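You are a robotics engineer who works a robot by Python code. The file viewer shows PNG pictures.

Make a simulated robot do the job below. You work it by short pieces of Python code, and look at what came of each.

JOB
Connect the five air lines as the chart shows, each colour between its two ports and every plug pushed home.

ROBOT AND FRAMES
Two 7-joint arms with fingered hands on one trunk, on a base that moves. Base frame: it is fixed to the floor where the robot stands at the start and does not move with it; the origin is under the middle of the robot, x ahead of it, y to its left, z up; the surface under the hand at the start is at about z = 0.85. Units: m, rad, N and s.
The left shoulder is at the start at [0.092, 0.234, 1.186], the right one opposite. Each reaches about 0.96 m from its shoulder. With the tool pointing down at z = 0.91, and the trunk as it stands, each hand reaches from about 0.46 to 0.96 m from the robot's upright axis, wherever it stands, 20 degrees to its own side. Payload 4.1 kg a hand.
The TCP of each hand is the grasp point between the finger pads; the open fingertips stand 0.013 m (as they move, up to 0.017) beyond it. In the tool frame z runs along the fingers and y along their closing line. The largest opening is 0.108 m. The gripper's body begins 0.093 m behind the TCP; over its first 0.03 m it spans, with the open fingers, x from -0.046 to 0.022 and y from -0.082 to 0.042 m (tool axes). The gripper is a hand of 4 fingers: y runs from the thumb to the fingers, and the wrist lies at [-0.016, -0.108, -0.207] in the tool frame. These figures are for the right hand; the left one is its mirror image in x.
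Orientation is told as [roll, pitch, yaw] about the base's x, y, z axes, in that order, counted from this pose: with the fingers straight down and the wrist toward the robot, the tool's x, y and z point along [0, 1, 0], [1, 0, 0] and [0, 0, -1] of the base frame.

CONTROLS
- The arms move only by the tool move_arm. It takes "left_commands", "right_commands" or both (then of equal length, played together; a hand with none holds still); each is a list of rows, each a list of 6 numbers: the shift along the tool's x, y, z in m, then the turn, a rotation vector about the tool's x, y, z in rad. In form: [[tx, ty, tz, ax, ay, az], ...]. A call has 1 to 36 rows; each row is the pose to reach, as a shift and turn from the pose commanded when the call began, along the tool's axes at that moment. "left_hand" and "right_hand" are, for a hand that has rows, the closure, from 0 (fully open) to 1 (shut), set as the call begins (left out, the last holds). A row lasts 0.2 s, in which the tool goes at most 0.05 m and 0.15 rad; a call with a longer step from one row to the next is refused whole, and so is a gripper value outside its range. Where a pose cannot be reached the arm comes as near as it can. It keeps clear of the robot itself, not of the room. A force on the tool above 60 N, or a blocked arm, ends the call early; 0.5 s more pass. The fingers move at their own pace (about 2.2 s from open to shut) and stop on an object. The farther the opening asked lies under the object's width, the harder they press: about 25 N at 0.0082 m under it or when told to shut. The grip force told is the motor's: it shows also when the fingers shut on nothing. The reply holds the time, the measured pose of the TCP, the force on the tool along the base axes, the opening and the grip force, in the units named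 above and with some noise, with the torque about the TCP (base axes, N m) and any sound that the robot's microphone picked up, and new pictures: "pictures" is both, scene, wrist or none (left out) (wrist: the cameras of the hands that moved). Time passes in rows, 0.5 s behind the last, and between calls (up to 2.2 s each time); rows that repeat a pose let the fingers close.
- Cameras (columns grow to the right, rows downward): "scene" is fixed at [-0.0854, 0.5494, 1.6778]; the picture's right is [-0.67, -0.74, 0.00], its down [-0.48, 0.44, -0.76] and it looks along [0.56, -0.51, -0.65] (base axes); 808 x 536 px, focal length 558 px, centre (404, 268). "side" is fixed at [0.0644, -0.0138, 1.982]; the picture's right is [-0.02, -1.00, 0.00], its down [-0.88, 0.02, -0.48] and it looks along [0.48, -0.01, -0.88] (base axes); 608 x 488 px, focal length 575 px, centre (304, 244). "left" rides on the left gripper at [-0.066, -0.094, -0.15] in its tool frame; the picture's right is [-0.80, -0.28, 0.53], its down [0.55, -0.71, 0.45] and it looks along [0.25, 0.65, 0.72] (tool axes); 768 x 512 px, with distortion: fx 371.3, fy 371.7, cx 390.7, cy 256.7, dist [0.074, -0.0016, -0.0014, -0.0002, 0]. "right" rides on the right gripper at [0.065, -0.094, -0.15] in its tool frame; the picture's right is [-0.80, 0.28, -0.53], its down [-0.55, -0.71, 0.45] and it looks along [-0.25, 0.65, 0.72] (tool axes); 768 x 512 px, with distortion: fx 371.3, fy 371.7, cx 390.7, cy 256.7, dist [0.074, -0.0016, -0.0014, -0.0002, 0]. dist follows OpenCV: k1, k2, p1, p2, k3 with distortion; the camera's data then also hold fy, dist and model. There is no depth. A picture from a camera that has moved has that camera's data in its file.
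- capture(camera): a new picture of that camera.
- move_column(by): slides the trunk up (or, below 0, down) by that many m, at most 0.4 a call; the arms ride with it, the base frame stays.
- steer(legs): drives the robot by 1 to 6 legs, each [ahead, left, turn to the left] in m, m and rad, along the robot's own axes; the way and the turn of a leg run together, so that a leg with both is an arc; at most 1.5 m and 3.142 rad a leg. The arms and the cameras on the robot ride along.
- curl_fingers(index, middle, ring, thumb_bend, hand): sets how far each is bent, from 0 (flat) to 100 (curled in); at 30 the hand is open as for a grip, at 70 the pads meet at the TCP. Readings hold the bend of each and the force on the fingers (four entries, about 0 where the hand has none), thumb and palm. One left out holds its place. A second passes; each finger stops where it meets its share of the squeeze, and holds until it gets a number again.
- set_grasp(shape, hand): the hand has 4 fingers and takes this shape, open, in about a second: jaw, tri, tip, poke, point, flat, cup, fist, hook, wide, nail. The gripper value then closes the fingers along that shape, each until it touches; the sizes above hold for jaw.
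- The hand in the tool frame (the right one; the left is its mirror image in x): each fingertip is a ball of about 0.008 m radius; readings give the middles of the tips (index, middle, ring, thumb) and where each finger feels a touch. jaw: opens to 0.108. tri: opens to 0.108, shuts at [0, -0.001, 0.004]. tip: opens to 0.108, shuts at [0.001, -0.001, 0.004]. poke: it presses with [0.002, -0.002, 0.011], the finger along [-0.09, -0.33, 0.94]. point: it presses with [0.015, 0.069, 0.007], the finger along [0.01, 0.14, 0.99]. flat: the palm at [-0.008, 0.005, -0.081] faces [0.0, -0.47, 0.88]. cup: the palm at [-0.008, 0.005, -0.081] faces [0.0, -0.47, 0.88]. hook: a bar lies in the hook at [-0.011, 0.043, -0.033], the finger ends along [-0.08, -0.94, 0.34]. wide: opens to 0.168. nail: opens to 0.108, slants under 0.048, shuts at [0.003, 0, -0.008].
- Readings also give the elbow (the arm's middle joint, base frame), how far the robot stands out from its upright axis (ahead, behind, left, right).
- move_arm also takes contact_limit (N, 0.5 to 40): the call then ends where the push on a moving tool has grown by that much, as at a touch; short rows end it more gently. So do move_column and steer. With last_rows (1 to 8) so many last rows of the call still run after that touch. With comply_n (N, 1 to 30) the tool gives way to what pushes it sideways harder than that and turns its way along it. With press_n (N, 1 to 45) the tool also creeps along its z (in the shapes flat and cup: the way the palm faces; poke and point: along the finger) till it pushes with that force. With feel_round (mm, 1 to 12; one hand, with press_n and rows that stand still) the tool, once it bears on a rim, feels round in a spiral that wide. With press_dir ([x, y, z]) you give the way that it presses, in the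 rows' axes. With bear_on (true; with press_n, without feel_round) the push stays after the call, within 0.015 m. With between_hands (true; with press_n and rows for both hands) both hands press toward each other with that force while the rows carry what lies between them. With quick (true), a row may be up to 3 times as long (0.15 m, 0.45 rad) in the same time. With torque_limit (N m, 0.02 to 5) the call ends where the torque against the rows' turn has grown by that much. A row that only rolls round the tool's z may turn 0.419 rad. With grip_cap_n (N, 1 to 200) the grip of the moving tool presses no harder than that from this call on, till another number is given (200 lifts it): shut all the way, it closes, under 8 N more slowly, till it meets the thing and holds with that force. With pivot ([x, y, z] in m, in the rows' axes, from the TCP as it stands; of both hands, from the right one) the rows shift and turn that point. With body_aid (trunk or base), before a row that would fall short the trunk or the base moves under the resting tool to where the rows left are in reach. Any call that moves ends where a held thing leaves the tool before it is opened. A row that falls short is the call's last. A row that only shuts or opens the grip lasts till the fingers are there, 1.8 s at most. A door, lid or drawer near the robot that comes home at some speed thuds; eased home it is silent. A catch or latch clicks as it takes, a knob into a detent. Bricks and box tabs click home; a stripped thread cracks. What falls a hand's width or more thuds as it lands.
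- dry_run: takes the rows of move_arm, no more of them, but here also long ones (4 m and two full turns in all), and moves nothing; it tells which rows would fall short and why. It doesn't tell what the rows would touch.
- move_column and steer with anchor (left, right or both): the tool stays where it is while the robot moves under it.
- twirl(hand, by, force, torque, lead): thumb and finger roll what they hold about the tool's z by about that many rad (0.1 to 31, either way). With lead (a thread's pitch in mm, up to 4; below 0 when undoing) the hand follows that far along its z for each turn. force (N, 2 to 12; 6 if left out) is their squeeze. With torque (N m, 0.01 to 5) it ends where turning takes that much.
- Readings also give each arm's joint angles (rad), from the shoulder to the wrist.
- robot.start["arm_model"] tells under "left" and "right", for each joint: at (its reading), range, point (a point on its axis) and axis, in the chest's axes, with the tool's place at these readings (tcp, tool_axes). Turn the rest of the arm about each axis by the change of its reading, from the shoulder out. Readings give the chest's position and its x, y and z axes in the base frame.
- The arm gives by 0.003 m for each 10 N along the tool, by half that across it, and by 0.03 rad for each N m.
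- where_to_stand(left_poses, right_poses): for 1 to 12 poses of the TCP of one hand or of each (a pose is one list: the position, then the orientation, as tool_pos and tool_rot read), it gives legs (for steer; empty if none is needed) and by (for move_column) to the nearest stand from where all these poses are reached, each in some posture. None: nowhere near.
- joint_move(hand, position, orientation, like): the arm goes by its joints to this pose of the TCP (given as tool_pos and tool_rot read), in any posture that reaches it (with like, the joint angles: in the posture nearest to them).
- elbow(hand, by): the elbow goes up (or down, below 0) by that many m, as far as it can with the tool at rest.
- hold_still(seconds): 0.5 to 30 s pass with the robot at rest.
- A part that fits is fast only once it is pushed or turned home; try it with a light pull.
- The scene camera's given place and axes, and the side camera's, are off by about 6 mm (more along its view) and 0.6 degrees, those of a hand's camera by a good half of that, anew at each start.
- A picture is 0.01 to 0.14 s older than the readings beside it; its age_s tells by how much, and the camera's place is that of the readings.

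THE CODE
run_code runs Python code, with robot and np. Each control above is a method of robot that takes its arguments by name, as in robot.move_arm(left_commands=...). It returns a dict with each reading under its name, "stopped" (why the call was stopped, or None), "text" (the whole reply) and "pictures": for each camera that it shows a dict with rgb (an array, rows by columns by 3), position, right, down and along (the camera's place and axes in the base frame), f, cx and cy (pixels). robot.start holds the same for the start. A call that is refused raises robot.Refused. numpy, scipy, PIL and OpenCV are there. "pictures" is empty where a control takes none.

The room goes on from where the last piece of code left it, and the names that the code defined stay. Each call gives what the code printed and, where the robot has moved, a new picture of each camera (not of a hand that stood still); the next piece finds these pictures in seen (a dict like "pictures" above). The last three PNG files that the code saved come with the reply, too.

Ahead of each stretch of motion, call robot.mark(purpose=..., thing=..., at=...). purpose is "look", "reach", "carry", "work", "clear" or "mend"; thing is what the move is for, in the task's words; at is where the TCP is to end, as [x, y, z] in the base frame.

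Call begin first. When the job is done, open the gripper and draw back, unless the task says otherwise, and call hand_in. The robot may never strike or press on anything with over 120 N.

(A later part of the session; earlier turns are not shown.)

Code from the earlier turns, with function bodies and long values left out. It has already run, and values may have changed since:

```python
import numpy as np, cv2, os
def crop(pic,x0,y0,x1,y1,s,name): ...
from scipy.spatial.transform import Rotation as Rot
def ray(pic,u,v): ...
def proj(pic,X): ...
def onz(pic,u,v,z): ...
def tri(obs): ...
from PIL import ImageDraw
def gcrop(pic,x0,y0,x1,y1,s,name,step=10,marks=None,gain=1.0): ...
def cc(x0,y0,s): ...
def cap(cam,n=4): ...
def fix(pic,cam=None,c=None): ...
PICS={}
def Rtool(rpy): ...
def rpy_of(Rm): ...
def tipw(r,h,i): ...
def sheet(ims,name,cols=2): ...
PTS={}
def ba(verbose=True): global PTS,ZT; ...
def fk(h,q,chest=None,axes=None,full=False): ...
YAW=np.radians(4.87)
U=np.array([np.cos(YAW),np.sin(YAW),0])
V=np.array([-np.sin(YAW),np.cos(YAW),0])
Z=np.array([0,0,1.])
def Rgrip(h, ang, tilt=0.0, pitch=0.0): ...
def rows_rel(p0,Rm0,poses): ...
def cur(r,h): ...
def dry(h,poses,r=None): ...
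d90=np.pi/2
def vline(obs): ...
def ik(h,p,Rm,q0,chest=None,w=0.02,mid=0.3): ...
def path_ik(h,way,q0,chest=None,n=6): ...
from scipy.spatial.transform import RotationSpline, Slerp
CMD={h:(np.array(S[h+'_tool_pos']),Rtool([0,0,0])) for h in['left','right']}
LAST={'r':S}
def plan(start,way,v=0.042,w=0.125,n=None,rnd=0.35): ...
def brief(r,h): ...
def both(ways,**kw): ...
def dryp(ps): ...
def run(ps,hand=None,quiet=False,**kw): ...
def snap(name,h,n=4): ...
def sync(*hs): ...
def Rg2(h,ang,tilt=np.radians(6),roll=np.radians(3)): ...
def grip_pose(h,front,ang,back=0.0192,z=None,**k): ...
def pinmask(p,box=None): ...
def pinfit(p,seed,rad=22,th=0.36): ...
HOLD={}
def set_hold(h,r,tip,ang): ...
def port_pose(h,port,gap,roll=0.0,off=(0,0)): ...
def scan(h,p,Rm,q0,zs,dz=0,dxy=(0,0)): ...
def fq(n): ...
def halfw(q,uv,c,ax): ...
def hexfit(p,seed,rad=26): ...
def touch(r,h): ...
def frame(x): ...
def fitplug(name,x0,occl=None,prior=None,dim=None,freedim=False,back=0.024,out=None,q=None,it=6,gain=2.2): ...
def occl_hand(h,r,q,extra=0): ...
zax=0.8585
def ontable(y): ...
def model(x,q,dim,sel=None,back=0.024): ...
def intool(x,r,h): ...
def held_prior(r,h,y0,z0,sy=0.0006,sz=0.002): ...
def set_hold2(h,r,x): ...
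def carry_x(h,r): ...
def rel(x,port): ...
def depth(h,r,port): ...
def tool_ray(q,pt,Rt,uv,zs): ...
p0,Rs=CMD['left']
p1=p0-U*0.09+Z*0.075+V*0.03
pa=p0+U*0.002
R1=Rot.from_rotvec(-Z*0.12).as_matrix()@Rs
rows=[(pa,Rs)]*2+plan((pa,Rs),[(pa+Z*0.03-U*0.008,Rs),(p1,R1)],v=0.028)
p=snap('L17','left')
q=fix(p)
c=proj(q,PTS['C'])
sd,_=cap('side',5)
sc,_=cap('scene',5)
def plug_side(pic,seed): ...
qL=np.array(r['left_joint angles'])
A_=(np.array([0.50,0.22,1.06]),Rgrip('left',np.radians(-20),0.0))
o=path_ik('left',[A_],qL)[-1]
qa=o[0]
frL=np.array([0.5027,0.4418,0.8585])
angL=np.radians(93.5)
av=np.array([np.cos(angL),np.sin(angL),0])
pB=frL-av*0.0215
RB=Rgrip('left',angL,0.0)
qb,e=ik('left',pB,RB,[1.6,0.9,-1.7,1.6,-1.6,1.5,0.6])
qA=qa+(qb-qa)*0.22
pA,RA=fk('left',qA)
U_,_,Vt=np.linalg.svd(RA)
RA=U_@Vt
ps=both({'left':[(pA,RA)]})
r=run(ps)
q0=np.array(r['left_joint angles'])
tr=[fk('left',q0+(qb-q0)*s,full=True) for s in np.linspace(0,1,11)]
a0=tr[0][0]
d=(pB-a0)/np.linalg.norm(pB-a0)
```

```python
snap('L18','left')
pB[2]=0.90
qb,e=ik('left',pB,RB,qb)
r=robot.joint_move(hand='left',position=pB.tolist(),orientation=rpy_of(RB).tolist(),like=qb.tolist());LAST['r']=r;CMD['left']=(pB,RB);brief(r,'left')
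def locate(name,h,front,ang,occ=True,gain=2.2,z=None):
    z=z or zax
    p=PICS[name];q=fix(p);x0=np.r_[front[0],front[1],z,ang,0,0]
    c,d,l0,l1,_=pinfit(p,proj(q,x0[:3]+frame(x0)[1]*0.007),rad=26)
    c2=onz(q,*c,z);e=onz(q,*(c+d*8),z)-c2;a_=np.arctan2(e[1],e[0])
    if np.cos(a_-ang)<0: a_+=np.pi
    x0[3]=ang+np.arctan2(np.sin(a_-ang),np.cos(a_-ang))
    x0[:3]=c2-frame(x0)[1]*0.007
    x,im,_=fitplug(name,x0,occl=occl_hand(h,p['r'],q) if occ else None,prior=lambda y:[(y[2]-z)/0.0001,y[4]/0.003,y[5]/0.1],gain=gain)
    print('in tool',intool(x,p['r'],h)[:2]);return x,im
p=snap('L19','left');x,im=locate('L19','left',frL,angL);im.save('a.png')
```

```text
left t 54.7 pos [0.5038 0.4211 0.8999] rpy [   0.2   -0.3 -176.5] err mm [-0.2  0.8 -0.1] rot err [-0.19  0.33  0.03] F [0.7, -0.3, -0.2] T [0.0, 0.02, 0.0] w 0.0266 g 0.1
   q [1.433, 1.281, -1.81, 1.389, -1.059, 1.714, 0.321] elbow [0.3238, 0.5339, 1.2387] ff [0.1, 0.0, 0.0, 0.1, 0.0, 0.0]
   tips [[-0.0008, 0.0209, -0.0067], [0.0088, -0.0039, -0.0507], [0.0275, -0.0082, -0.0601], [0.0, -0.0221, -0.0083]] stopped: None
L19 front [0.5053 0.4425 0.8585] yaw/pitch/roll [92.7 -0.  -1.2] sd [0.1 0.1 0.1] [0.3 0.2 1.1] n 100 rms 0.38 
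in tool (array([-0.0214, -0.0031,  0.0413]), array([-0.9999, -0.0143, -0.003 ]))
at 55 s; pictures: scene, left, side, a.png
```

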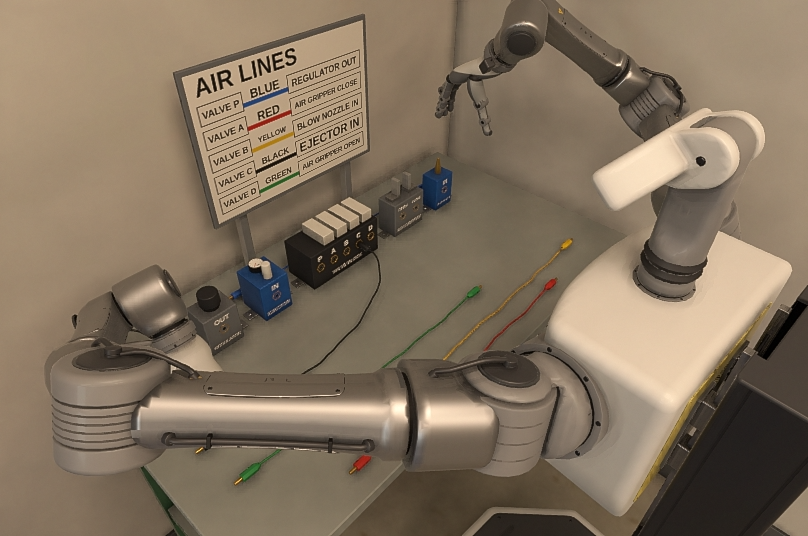

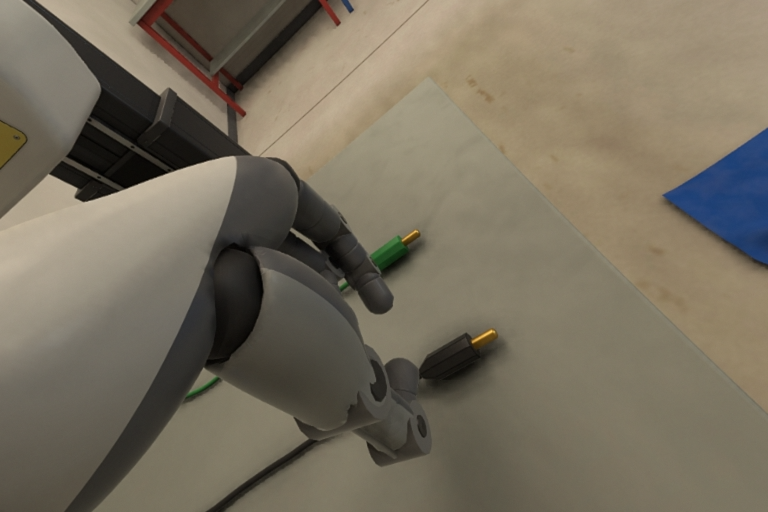

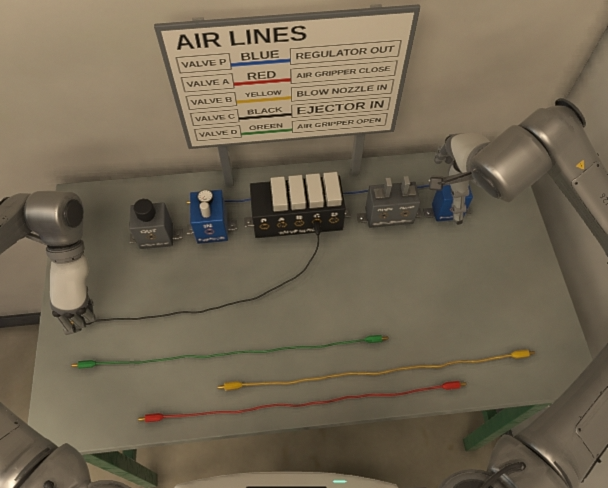

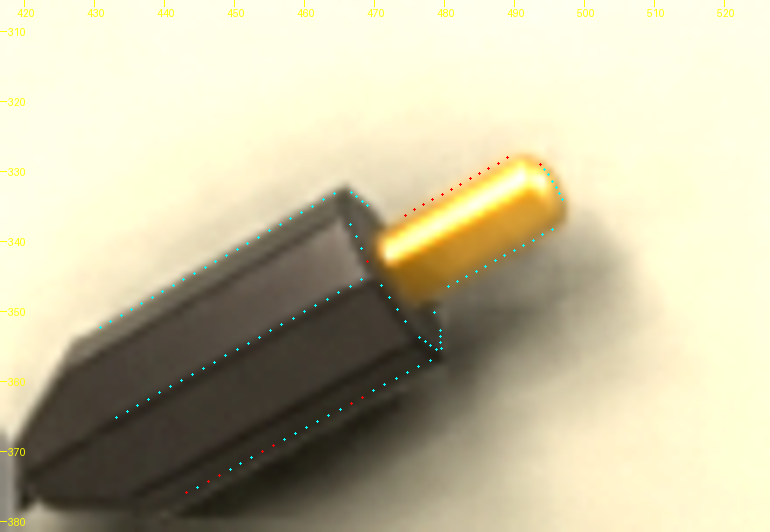

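```python
CY={'left':-0.0012,'right':-0.0005}
def pick(h,x,thing,back=0.0222):
    sync(h);c,a,_,_=frame(x);Rg=Rgrip(h,x[3],0.0)
    pg=c-a*back-Rg[:,1]*CY[h];pg[2]=0.8505
    robot.mark(purpose='reach',thing=thing,at=[float(pg[0]),float(pg[1]),0.853])
    z0=CMD[h][0][2]
    r=run({h:plan(CMD[h],[(np.r_[pg[:2],min(z0-0.003,0.874)],Rg),(pg,Rg)],v=0.006)},contact_limit=2.5)
    if not r['stopped'] and r[h+'_tool_pos'][2]>0.856: raise Exception('no touch')
    if r[h+'_tool_pos'][2]>0.857: raise Exception('early touch')
    r=run({h:[CMD[h]]*4},hand={h:1.0},press_n=3,grip_cap_n=5);print(touch(r,h))
    return r
def lift(h,thing,dz=0.027):
    sync(h);p0,Rs=CMD[h]
    robot.mark(purpose='carry',thing=thing,at=(p0+Z*dz).tolist())
    r=run({h:[(p0+Z*dz*s,Rs) for s in (0.18,0.46,0.76,1.0)]});print(touch(r,h));return r
NS={'n':20}
def nm(h): NS['n']+=1;return h[0].upper()+str(NS['n'])
def held(h,guess=None,gain=2.2,y0=None,z0=-0.0027):
    r=LAST['r'];n=nm(h);p=snap(n,h);q=fix(p);pt,Rt=cur(r,h);sx=-1 if h=='left' else 1
    y0=(CY[h]+0.0004) if y0 is None else y0
    pn=pt+Rt@np.array([sx*0.002,y0,z0]);seed=proj(q,pt+Rt@np.array([sx*0.028,y0,z0]))
    c,d,l0,l1,_=pinfit(p,seed,rad=30)
    c2=onz(q,*c,pn[2]);e=onz(q,*(c+d*8),pn[2])-c2;e/=np.linalg.norm(e)
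    if e@Rt[:,0]*sx<0: e=-e
    best=None
    for roll in (0,0.26,-0.26):
        x0=np.r_[c2-e*0.007,np.arctan2(e[1],e[0]),0,roll]
        import io,contextlib
        with contextlib.redirect_stdout(io.StringIO()) as f:
            x,im,_=fitplug(n,x0,occl=occl_hand(h,r,q),prior=held_prior(r,h,y0,z0,sz=0.0012),gain=gain)
        s=f.getvalue();sc_=float(s.split('rms')[1].split()[0])-0.004*float(s.split(' n ')[1].split()[0])
        print(s.strip())
        if best is None or sc_<best[0]: best=(sc_,x,im)
    _,x,im=best;print('in tool',intool(x,r,h));return x,im,n
x[0]+=0.0006
r=pick('left',x,'black air line, left plug')
n0=nm('left');snap(n0,'left')
r=lift('left','black air line plug to EJECTOR IN')
x,im,n=held('left')
sheet([gcrop(PICS[n0],375,275,485,351,7,None,10,gain=2.2),im],'a.png')
```

```text
left t 57.2 pos [0.5062 0.4207 0.8511] rpy [  -0.2    0.5 -177.4] err mm [0.4 0.4 0.6] rot err [ 0.25 -0.45 -0.1 ] F [0.5, 0.6, 0.6] T [-0.01, 0.01, -0.01] w 0.0266 g 0.0
   q [1.361, 1.23, -1.813, 1.356, -1.094, 1.635, 0.3] elbow [0.3376, 0.5281, 1.216] ff [0.4, 0.0, 0.0, 0.0, 0.0, 0.1]
   tips [[-0.0008, 0.0209, -0.0067], [0.0088, -0.0039, -0.0507], [0.0275, -0.0082, -0.0601], [0.0, -0.0221, -0.0083]] stopped: None
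    ["left joints allow a turn about the tool's z of: [3.316, -2.443]"]
left t 59.6 pos [0.5049 0.4199 0.8509] rpy [  -0.2    0.5 -177.4] err mm [0. 0. 0.] rot err [ 0.25 -0.45 -0.1 ] F [0.8, -1.6, 2.6] T [-0.01, 0.02, 0.0] w 0.0109 g 4.6
   q [1.36, 1.23, -1.813, 1.358, -1.094, 1.634, 0.302] elbow [0.3361, 0.5279, 1.2117] ff [6.7, 0.1, 0.0, 0.0, 5.3, 0.0]
   tips [[-0.0033, 0.012, -0.0077], [0.009, -0.0044, -0.0611], [0.027, -0.0058, -0.0692], [-0.0013, -0.0134, -0.0093]] stopped: None
    ["left joints allow a turn about the tool's z of: [3.316, -2.443]"]
[[-0.0043, 0.0068, -0.005], None, None, [-0.0007, -0.0074, -0.0084]]
left t 61.0 pos [0.5057 0.4194 0.8782] rpy [  -0.2    0.5 -177.4] err mm [ 0.8 -0.5  0.3] rot err [0. 0. 0.] F [-0.2, -0.2, -0.5] T [0.02, -0.02, 0.0] w 0.0108 g 5.1
   q [1.395, 1.258, -1.801, 1.382, -1.089, 1.676, 0.314] elbow [0.3328, 0.5323, 1.2246] ff [4.8, 0.0, 0.0, 0.1, 4.8, 0.0]
   tips [[-0.0033, 0.012, -0.0077], [0.009, -0.0044, -0.0611], [0.027, -0.0058, -0.0692], [-0.0013, -0.0134, -0.0093]] stopped: None
    ["left joints allow a turn about the tool's z of: [3.316, -2.443]"]
[[-0.0029, 0.0071, -0.0074], None, None, [-0.0008, -0.0071, -0.0074]]
L22 front [0.5069 0.443  0.8872] yaw/pitch/roll [90.9  2.4  0.9] sd [0.6 0.3 1.1] [0.8 1.3 1.3] n 91 rms 0.45
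L22 front [0.507  0.443  0.8872] yaw/pitch/roll [90.9  2.3  0.9] sd [0.6 0.3 1.1] [0.8 1.3 1.3] n 91 rms 0.45
L22 front [0.5043 0.4416 0.8818] yaw/pitch/roll [92.   0.6 -4. ] sd [0.5 0.3 0.9] [0.8 1.3 1. ] n 99 rms 0.58
in tool (array([-0.0235, -0.0024, -0.0089]), array([-0.9988, -0.0308, -0.0371]), array([-0.002 , -0.0017, -0.0081]), np.float64(0.021561393098462434))
at 61 s; pictures: scene, left, side, a.png
```

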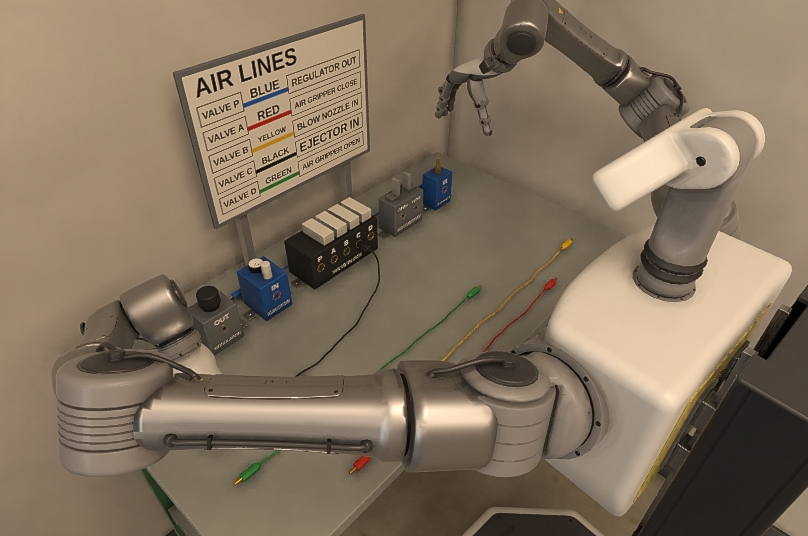

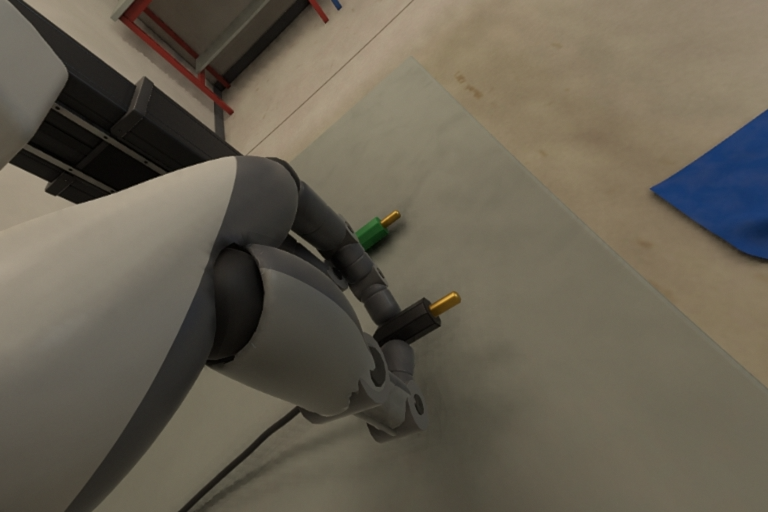

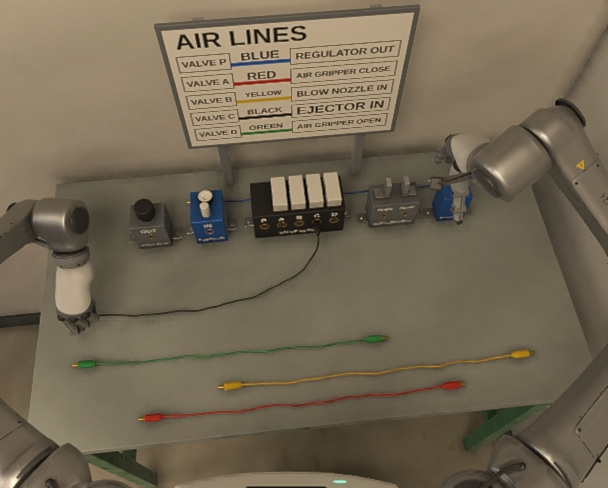

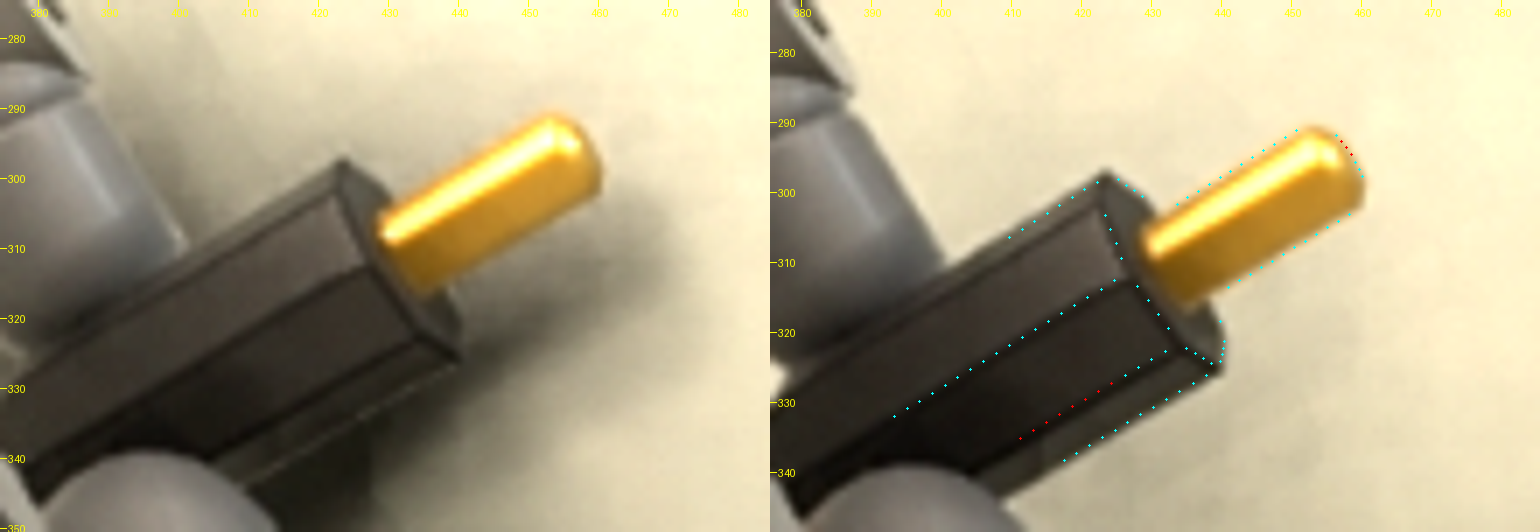

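```python
def held(h,gain=2.2,y0=None,z0=None,name=None,x0=None,sp=0.06):
    r=LAST['r'] if name is None else PICS[name]['r']
    n=name or nm(h);p=PICS[n] if name else snap(n,h);q=fix(p);pt,Rt=cur(r,h);sx=-1 if h=='left' else 1
    y0=CY[h] if y0 is None else y0
    if z0 is None:
        t=touch(r,h);z0=(t[0][2]+t[3][2])/2;z0=min(z0+max(0,z0+0.007)*0.3,-0.002)
    pn=pt+Rt@np.array([sx*0.002,y0,z0]);seed=proj(q,pt+Rt@np.array([sx*0.028,y0,z0]))
    if x0 is None:
        c,d,l0,l1,_=pinfit(p,seed,rad=30)
        c2=onz(q,*c,pn[2]);e=onz(q,*(c+d*8),pn[2])-c2;e/=np.linalg.norm(e)
        if e@Rt[:,0]*sx<0: e=-e
        x0=np.r_[c2-e*0.007,np.arctan2(e[1],e[0]),0,0]
    best=None;hp=held_prior(r,h,y0,z0,sy=0.0007,sz=0.0007)
    import io,contextlib
    for roll in (0,0.26,-0.26):
        x1=x0.copy();x1[5]+=roll
        with contextlib.redirect_stdout(io.StringIO()) as f:
            x,im,_=fitplug(n,x1,occl=occl_hand(h,r,q),prior=lambda y:hp(y)+[y[4]/sp],gain=gain)
        s=f.getvalue();sc_=float(s.split('rms')[1].split()[0])-0.004*float(s.split(' n ')[1].split()[0])
        if best is None or sc_<best[0]: best=(sc_,x,im,s)
    _,x,im,s=best;print(s.strip(),'z0',round(z0,4));print('in tool',intool(x,r,h));return x,im,n
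x,im,n=held('left',name='L22',sp=0.01)
set_hold2('left',r,x)
def carry(h,port,mids,gap=0.025,roll=0.0,cap=12,v=0.032,w=0.1,thing='',go=True):
    sync(h);p0,Rs=CMD[h];pf,Rf=port_pose(h,port,gap,roll)
    rv=Rot.from_matrix(Rf@Rs.T).as_rotvec()
    way=[(np.array(m[:3]),Rot.from_rotvec(rv*m[3]).as_matrix()@Rs) for m in mids]+[(pf-U*0.03+Z*0.008,Rot.from_rotvec(rv*0.97).as_matrix()@Rs),(pf,Rf)]
    ps=both({h:way},v=v,w=w)
    txt=dryp({h:ps[h]+[(pf+U*0.025,Rf),(pf+U*(gap+0.024),Rf)]}).split('\n')[0];print(len(ps[h]),txt,pf,np.degrees(rpy_of(Rf)).round(1))
    if not go or 'every row' not in txt: return None
    robot.mark(purpose='carry',thing=thing,at=pf.tolist())
    r=run(ps,hand={h:1.0},grip_cap_n=cap);print(touch(r,h));return r
r=carry('left','EJ',[(0.55,0.33,0.905,0.45)],thing='black air line plug to EJECTOR IN')
x,im,n=held('left',x0=carry_x('left',r));im.save('a.png');rel(x,'EJ')
```

```text
L22 front [0.5068 0.4429 0.8869] yaw/pitch/roll [92.   0.4  1. ] sd [0.5 0.3 0.9] [0.5 0.6 1.3] n 90 rms 0.42 z0 -0.0074
in tool (array([-0.0235, -0.0022, -0.0086]), array([-0.9999, -0.0111, -0.0021]), array([-0.002 , -0.002 , -0.0086]), np.float64(0.021510450095114417))
hold tip [-0.0375 -0.0024 -0.0087] ax [-0.9999 -0.0111 -0.0021]
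18 every row is in reach [0.6248 0.1698 0.8937] [ 0.1 -0.  95.5]
left t 65.1 pos [0.6259 0.1686 0.8931] rpy [ 0.5  0.  95.7] err mm [ 1.1 -1.2 -0.6] rot err [-0.03  0.34  0.23] F [0.0, 0.3, -0.2] T [0.02, -0.02, -0.02] w 0.0095 g 12.3
   q [1.646, 0.641, -1.77, 1.333, -1.599, 1.738, -0.504] elbow [0.4632, 0.3212, 1.2435] ff [10.1, 0.0, 0.0, 0.1, 9.9, 0.0]
   tips [[-0.0031, 0.0118, -0.0067], [0.0086, -0.0033, -0.0628], [0.0266, -0.0046, -0.0708], [-0.0022, -0.0129, -0.0088]] stopped: None
    ["left joints allow a turn about the tool's z of: [2.094, -3.84]"]
[[-0.0023, 0.0063, -0.007], None, None, [-0.0013, -0.0065, -0.0076]]
L23 front [0.649  0.1685 0.9006] yaw/pitch/roll [3.7 0.2 3.6] sd [0.2 0.4 0.7] [0.8 1.1 1.6] n 83 rms 0.59 z0 -0.0073
in tool (array([-0.0229, -0.0024, -0.0077]), array([-0.9993, -0.0359, -0.0108]), array([-0.002 , -0.0017, -0.0075]), np.float64(0.020907064297243348))
tip-port U,V,Z mm [-24.6  -1.7  -1.6] yaw err -1.2 pitch 0.2
at 65 s; pictures: scene, left, side, a.png
```

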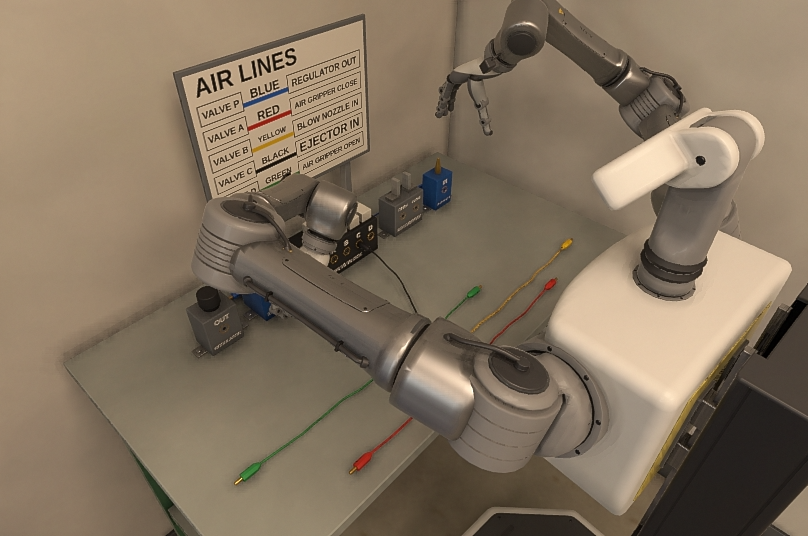

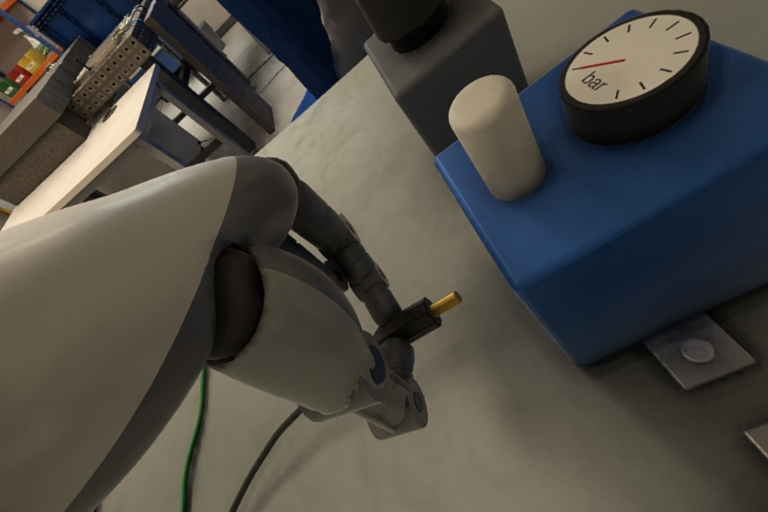

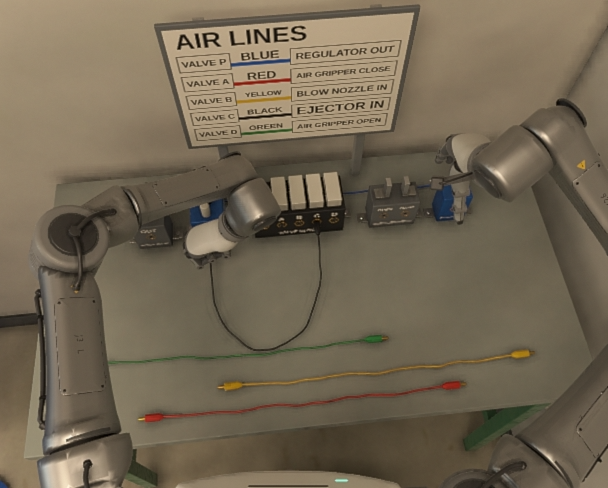

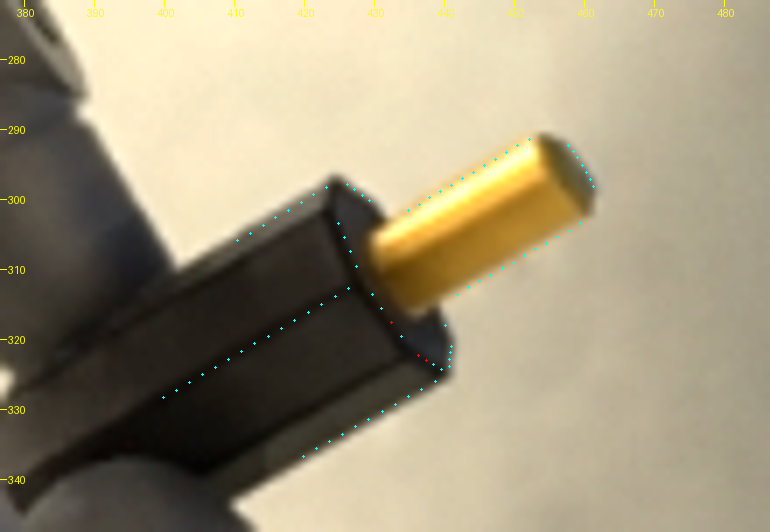

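```python
q=fix(PICS[n]);p=PICS[n]
def UVZ(u,v,z): return U*u+V*v+Z*z
def boxlines(u0,v0,v1,z0,z1,du=0.08):
    C=lambda a,b,c:UVZ(a,b,c)
    return [(C(u0,v0,z1),C(u0,v1,z1)),(C(u0,v0,z0),C(u0,v0,z1)),(C(u0,v1,z0),C(u0,v1,z1)),(C(u0,v0,z1),C(u0+du,v0,z1)),(C(u0,v1,z1),C(u0+du,v1,z1)),(C(u0,v0,z0),C(u0+du,v0,z0)),(C(u0,v1,z0),C(u0+du,v1,z0))]
def drawlines(p,q,lines,x0,y0,x1,y1,s,name,gain=1.8,marks=None):
    im=gcrop(p,x0,y0,x1,y1,s,None,20,gain=gain,marks=marks);d=ImageDraw.Draw(im)
    for a,b in lines:
        for uv in proj(q,np.array([a+(b-a)*t for t in np.linspace(0,1,25)])):
            X=(uv[0]-x0+.5)*s;Y=(uv[1]-y0+.5)*s;d.ellipse([X-1,Y-1,X+1,Y+1],fill=(255,255,0))
    im.save(name)
vc=PTS['EJ']@V;print(vc,PTS['EJ']@U)
drawlines(p,q,boxlines(0.6982,vc-0.034,vc+0.034,0.8525,0.9425),420,100,680,380,5,'a.png',gain=2.5)
```

```text
0.11421323623031136 0.6995275655079174
at 65 s; pictures: a.png
```

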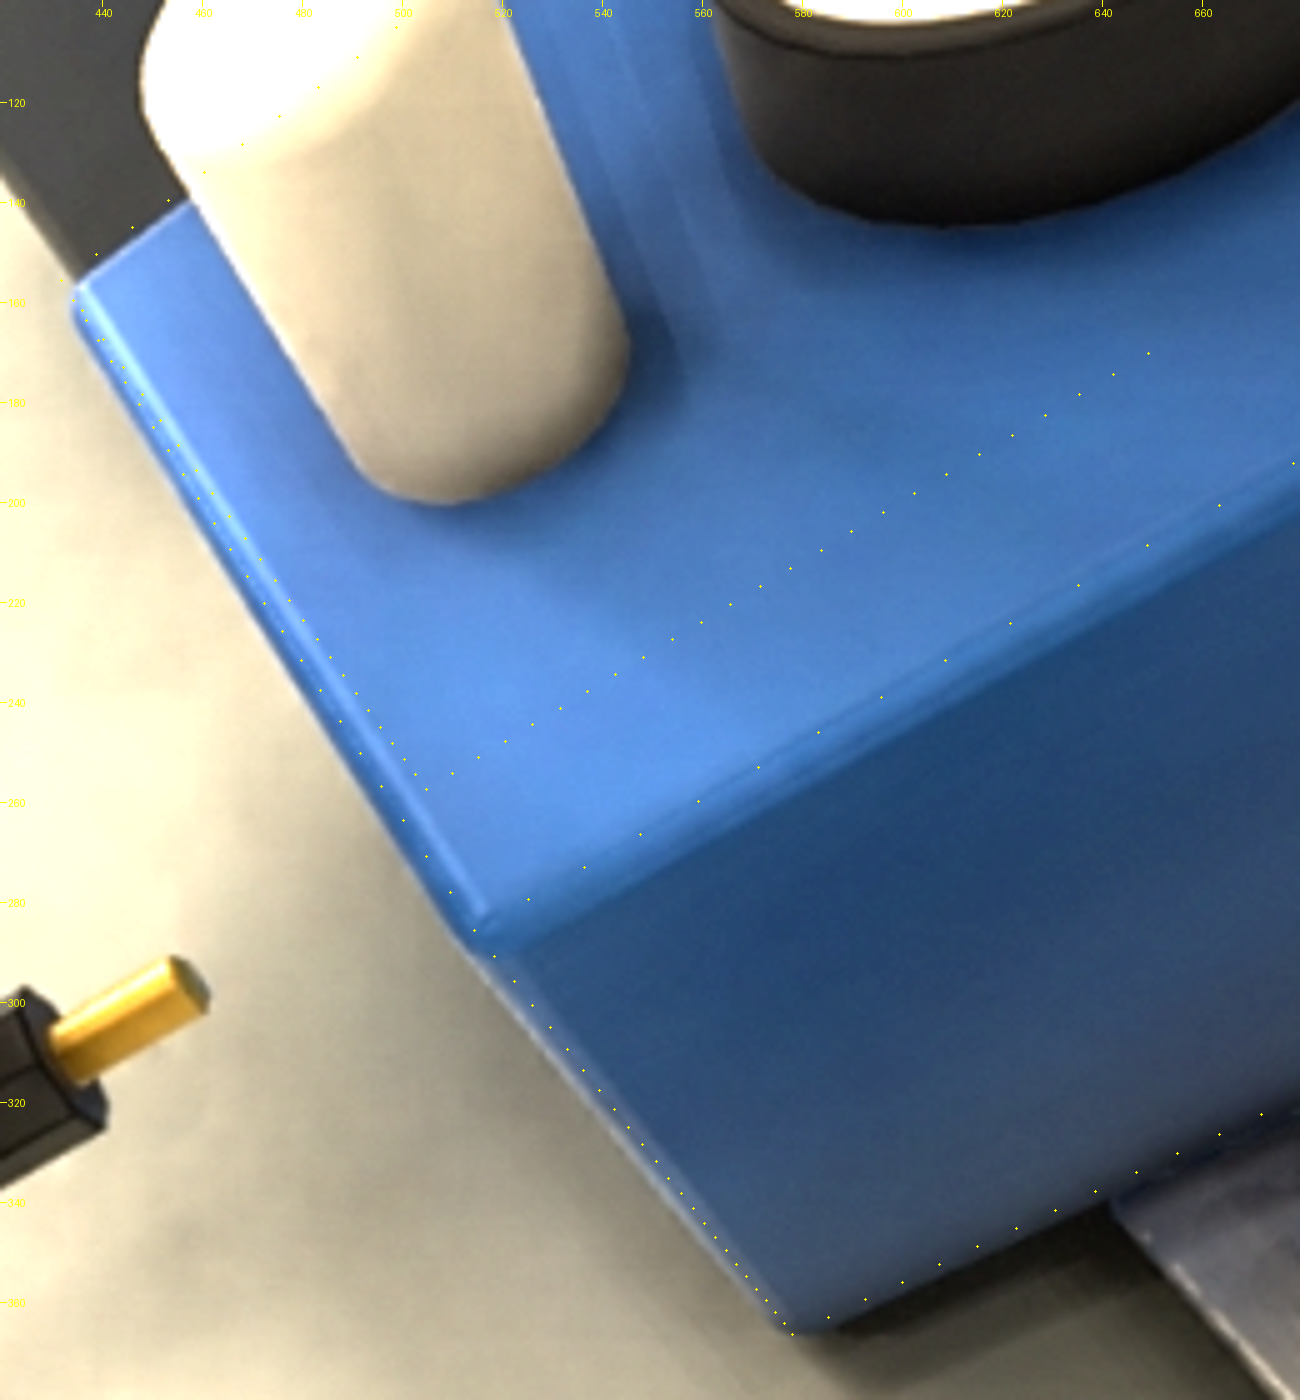

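```python
def feed(h,port,x,dv,dz,thing,dyaw=0.0,lim=4):
    r=LAST['r'];set_hold2(h,r,x);sync(h);p0,Rs=CMD[h];c,a,_,_=frame(x);tip=c+a*0.014
    gap=(PTS[port]-tip)@U;R1=Rot.from_rotvec(Z*dyaw).as_matrix()@Rs
    t1=tip+U*(gap-0.005)+V*dv+Z*dz;pa=t1-R1@HOLD[h]['tip']
    robot.mark(purpose='work',thing=thing,at=(pa+U*0.019).tolist())
    k=int(np.ceil((gap-0.005)/0.005));sl=Slerp([0,1],Rot.from_matrix([Rs,R1]));rows=[]
    for i in range(1,k+1):
        s=min(1,i/max(1,k-1));d=pa-p0;rows.append((p0+U*(d@U)*i/k+(d-U*(d@U))*s,sl(s).as_matrix()))
    rows+=[(pa+U*s,R1) for s in np.arange(0.002,0.0161,0.002)]
    r=run({h:rows},contact_limit=lim);o=depth(h,r,port);return r,o
r,o=feed('left','EJ',x,0.0008,0.0017,'black air line plug into EJECTOR IN',dyaw=np.radians(1))
n=nm('left');p=snap(n,'left');gcrop(p,340,250,480,370,7,'a.png',20,gain=2.2)
```

```text
hold tip [-0.0369 -0.0029 -0.0079] ax [-0.9993 -0.0359 -0.0108]
left t 67.7 pos [0.6527 0.1717 0.8941] rpy [ 0.2  0.  96.3] err mm [0. 0. 0.] rot err [ 0.03 -0.28 -0.48] F [-0.6, -1.2, 0.2] T [0.01, 0.0, -0.04] w 0.0095 g 12.2
   q [1.642, 0.611, -1.77, 1.218, -1.607, 1.735, -0.583] elbow [0.4636, 0.3084, 1.2374] ff [10.0, 0.0, 0.0, 0.0, 10.8, 0.1]
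   tips [[-0.0031, 0.0118, -0.0067], [0.0086, -0.0033, -0.0628], [0.0266, -0.0046, -0.0708], [-0.0022, -0.0129, -0.0088]] stopped: stopped in row 11 (left hand): the force on the tool changed by as much as was asked; the commanded pose now lies on the row's line, as far along as the tool got
    ["left joints allow a turn about the tool's z of: [2.094, -3.84]", "stopped in row 11 (left hand): the force on the tool changed by as much as was asked; the commanded pose now lies on the row's line, as far along as the tool got"]
   tip-port U,V,Z mm [ 2.4 -0.6 -0.4] F(U,V,Z) [-0.7 -1.1  0.2] touch [[-0.0026, 0.0074, -0.0069], None, None, [-0.0016, -0.0074, -0.0084]]
at 68 s; pictures: scene, left, side, a.png
```

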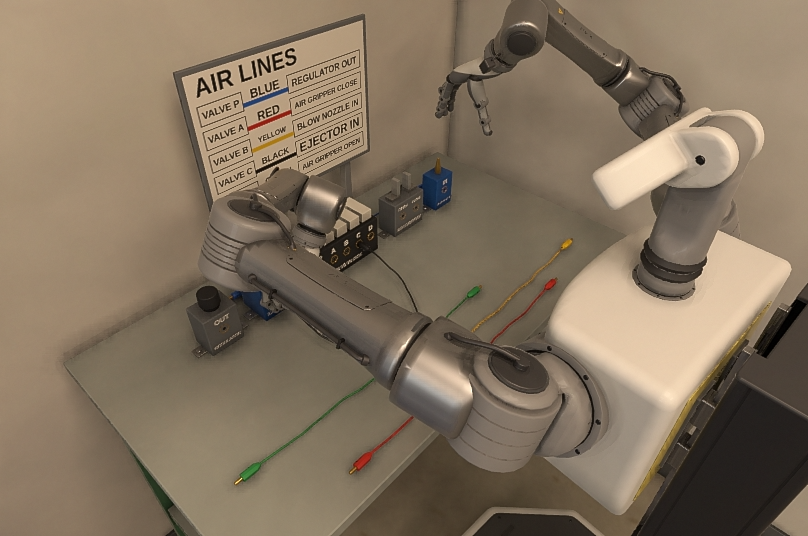

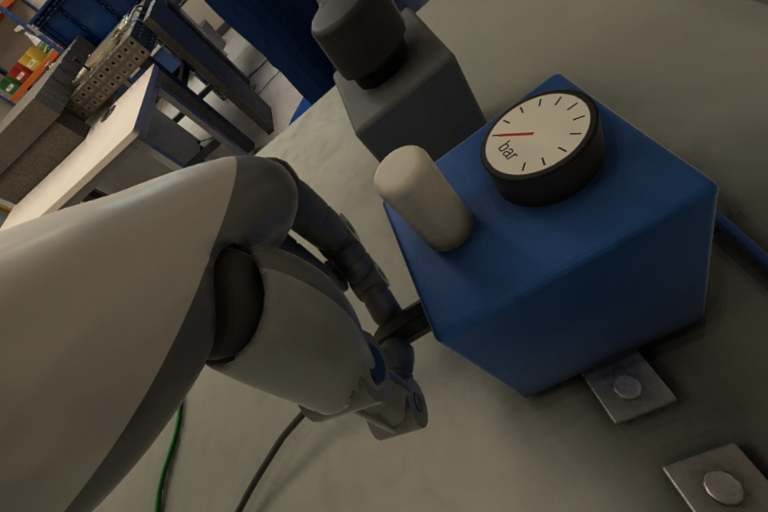

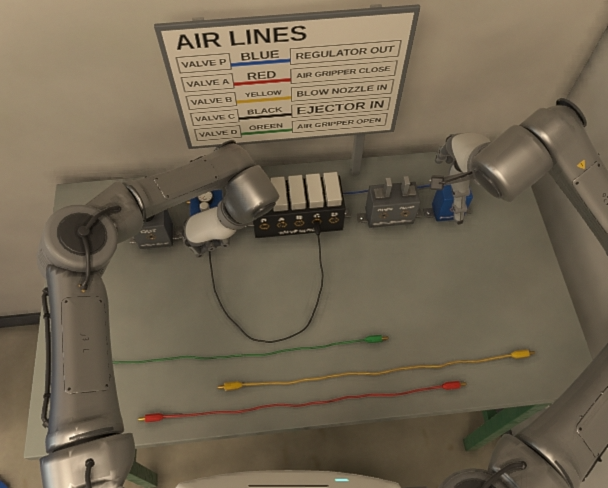

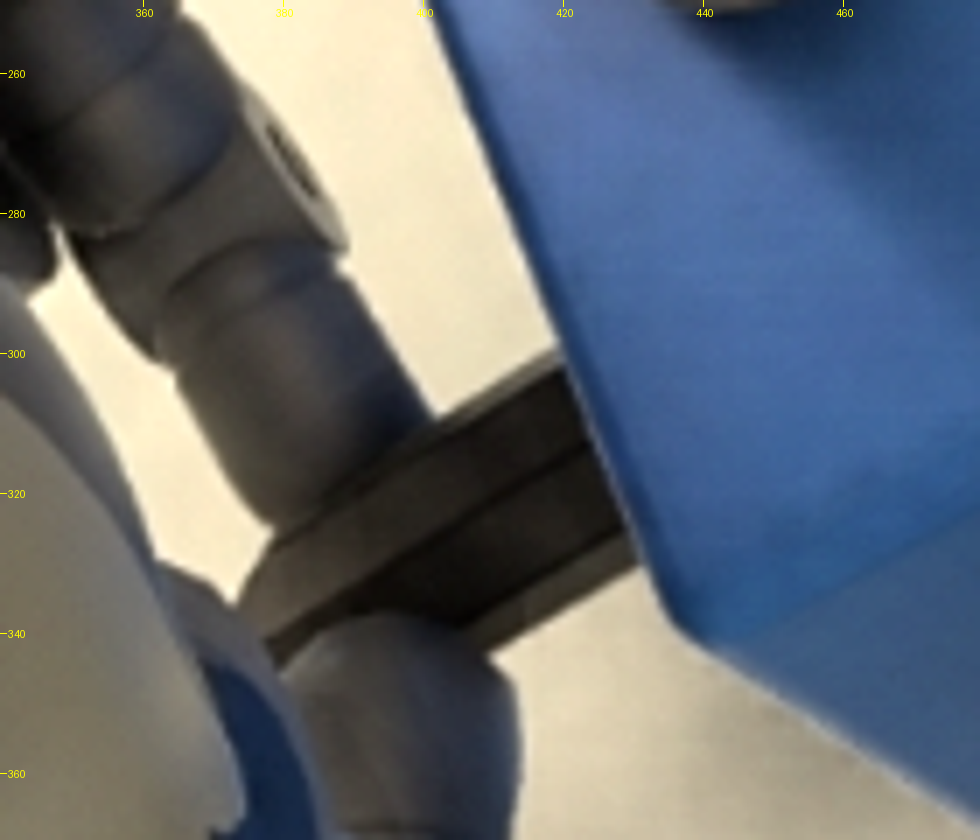

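```python
def push(h,port,dist=0.022,lim=24,cap=200):
    sync(h);p0,Rs=CMD[h]
    rows=[(p0+U*0.0005,Rs)]+[(p0+U*s,Rs) for s in np.arange(0.002,dist+1e-4,0.002)]
    r=run({h:rows},hand={h:1.0},contact_limit=lim,grip_cap_n=cap)
    if not r['stopped']: CMD[h]=rows[-1]
    o=depth(h,r,port);return r,o
r,o=push('left','EJ')
n=nm('left');p=snap(n,'left');gcrop(p,340,250,480,370,7,'a.png',20,gain=2.2)
```

```text
left t 70.8 pos [0.6646 0.1722 0.8946] rpy [ 0.6 -0.3 96.6] err mm [0. 0. 0.] rot err [0.3  0.44 0.34] F [-8.2, -1.1, 2.9] T [-0.01, -0.08, -0.01] w 0.0095 g 24.8
   q [1.639, 0.586, -1.772, 1.148, -1.607, 1.742, -0.625] elbow [0.4681, 0.3039, 1.2298] ff [22.2, 0.0, 0.0, 0.0, 22.9, 0.0]
   tips [[-0.0029, 0.011, -0.008], [0.0086, -0.0033, -0.0628], [0.0266, -0.0046, -0.0708], [-0.0014, -0.0128, -0.0095]] stopped: stopped in row 12 (left hand): the force on the tool changed by as much as was asked; the commanded pose now lies on the row's line, as far along as the tool got
    ["left joints allow a turn about the tool's z of: [2.094, -3.84]", 'heard: snap', "stopped in row 12 (left hand): the force on the tool changed by as much as was asked; the commanded pose now lies on the row's line, as far along as the tool got"]
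   tip-port U,V,Z mm [14.3 -0.9 -0.2] F(U,V,Z) [-8.3 -0.4  2.9] touch [[-0.002, 0.0075, -0.0077], None, None, [-0.0022, -0.008, -0.0088]]
at 71 s; pictures: scene, left, side, a.png
```

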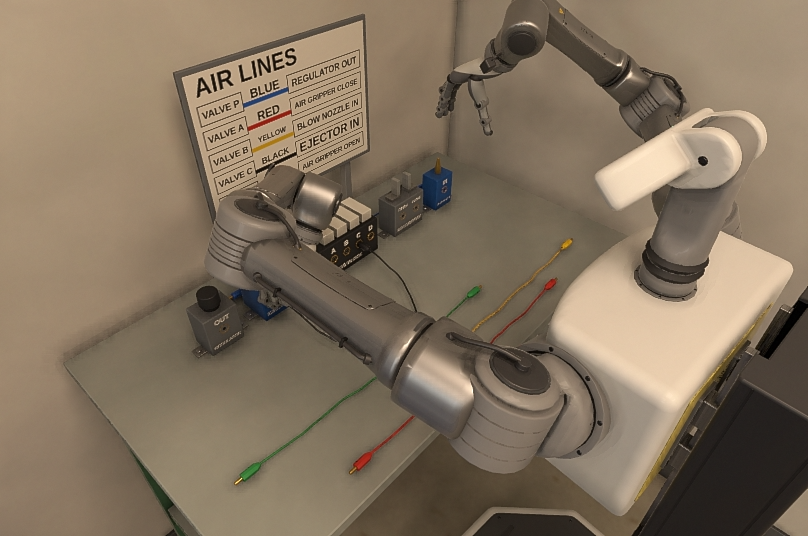

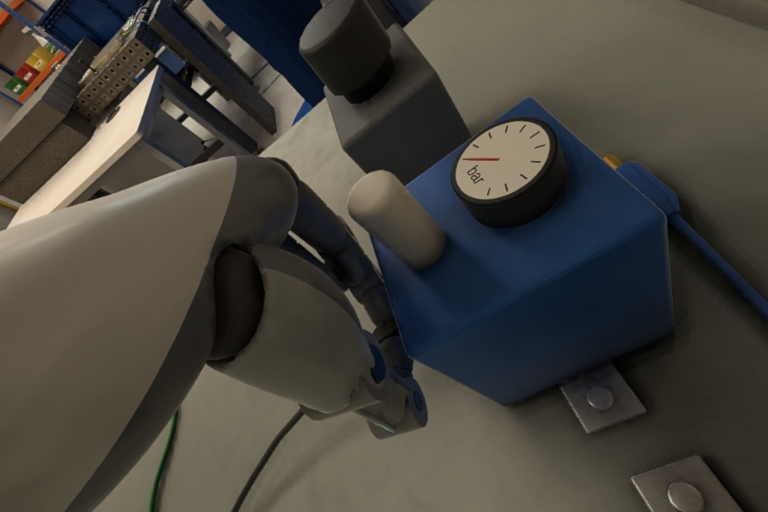

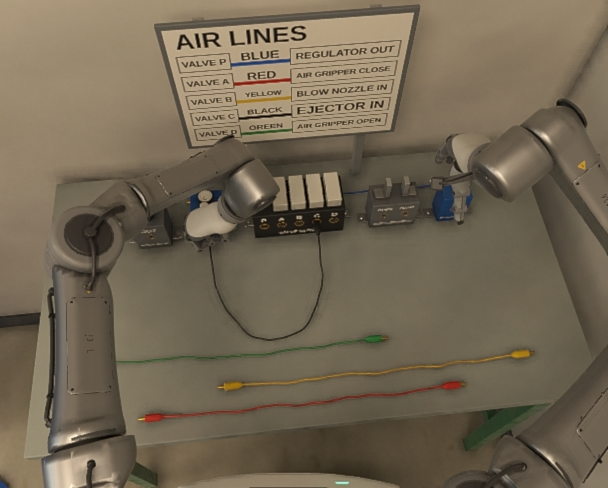

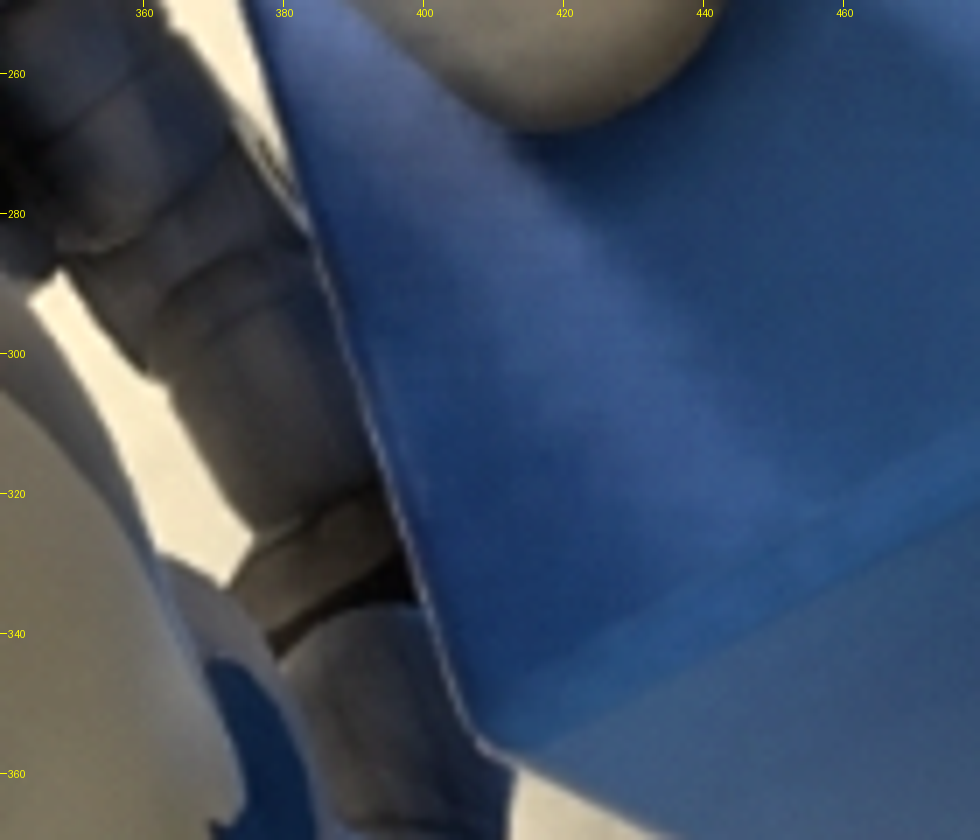

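```python
def pull(h,port,thing):
    f=np.array(LAST['r'][h+'_wrist_force'])@U
    p0,Rs=CMD[h];d=0.0004*(5-f)
    robot.mark(purpose='work',thing='light pull on '+thing,at=(p0-U*0.001).tolist())
    rows=[(p0-U*d*s,Rs) for s in (0.4,0.8,1,1)]
    r=run({h:rows},quiet=True);depth(h,r,port);print(r['stopped'],[l for l in r['text'].split('\n') if 'heard' in l]);return r
r=pull('left','EJ','the black plug in EJECTOR IN')
for n_ in ['D','B','A','P','REG']:
    pf=PTS[n_]-U*0.015-Z*0.008;Rf=Rgrip('left',YAW,0)
    qq,e=ik('left',pf,Rf,r['left_joint angles']);print(n_,qq.round(2),round(e,3),dry('left',[(cur(r,'left')[0]-U*0.1+Z*0.05,Rf),(pf-U*0.1+Z*0.05,Rf),(pf,Rf)],r)['text'].split('\n')[0][:200])
```

```text
tip-port U,V,Z mm [12.9 -0.2  0.5] F(U,V,Z) [ 4.9 -1.8  0.8] touch [[-0.0017, 0.007, -0.0084], None, None, [-0.0021, -0.0073, -0.0098]]
None []
D [ 1.62 -0.23 -0.53  0.12 -2.85  1.9  -0.97] 0.679 left hand would fall short: row 3 (row 3: joint 4 at its end (1 is at the shoulder); short by 0.035 m and 0.0 rad; no clear posture reaches the last pose from here; it does with the base 0.1 m ahead a
B [ 1.68  0.02 -1.8   0.43 -1.52  1.82 -0.82] 0.001 every row is in reach
A [ 1.7   0.16 -1.84  0.65 -1.48  1.77 -0.74] 0.0 every row is in reach
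P [ 1.7   0.27 -1.86  0.81 -1.47  1.74 -0.7 ] 0.0 every row is in reach
REG [ 1.65  0.82 -1.89  1.27 -1.64  1.6  -0.75] 0.0 every row is in reach
at 72 s; pictures: scene, side
```

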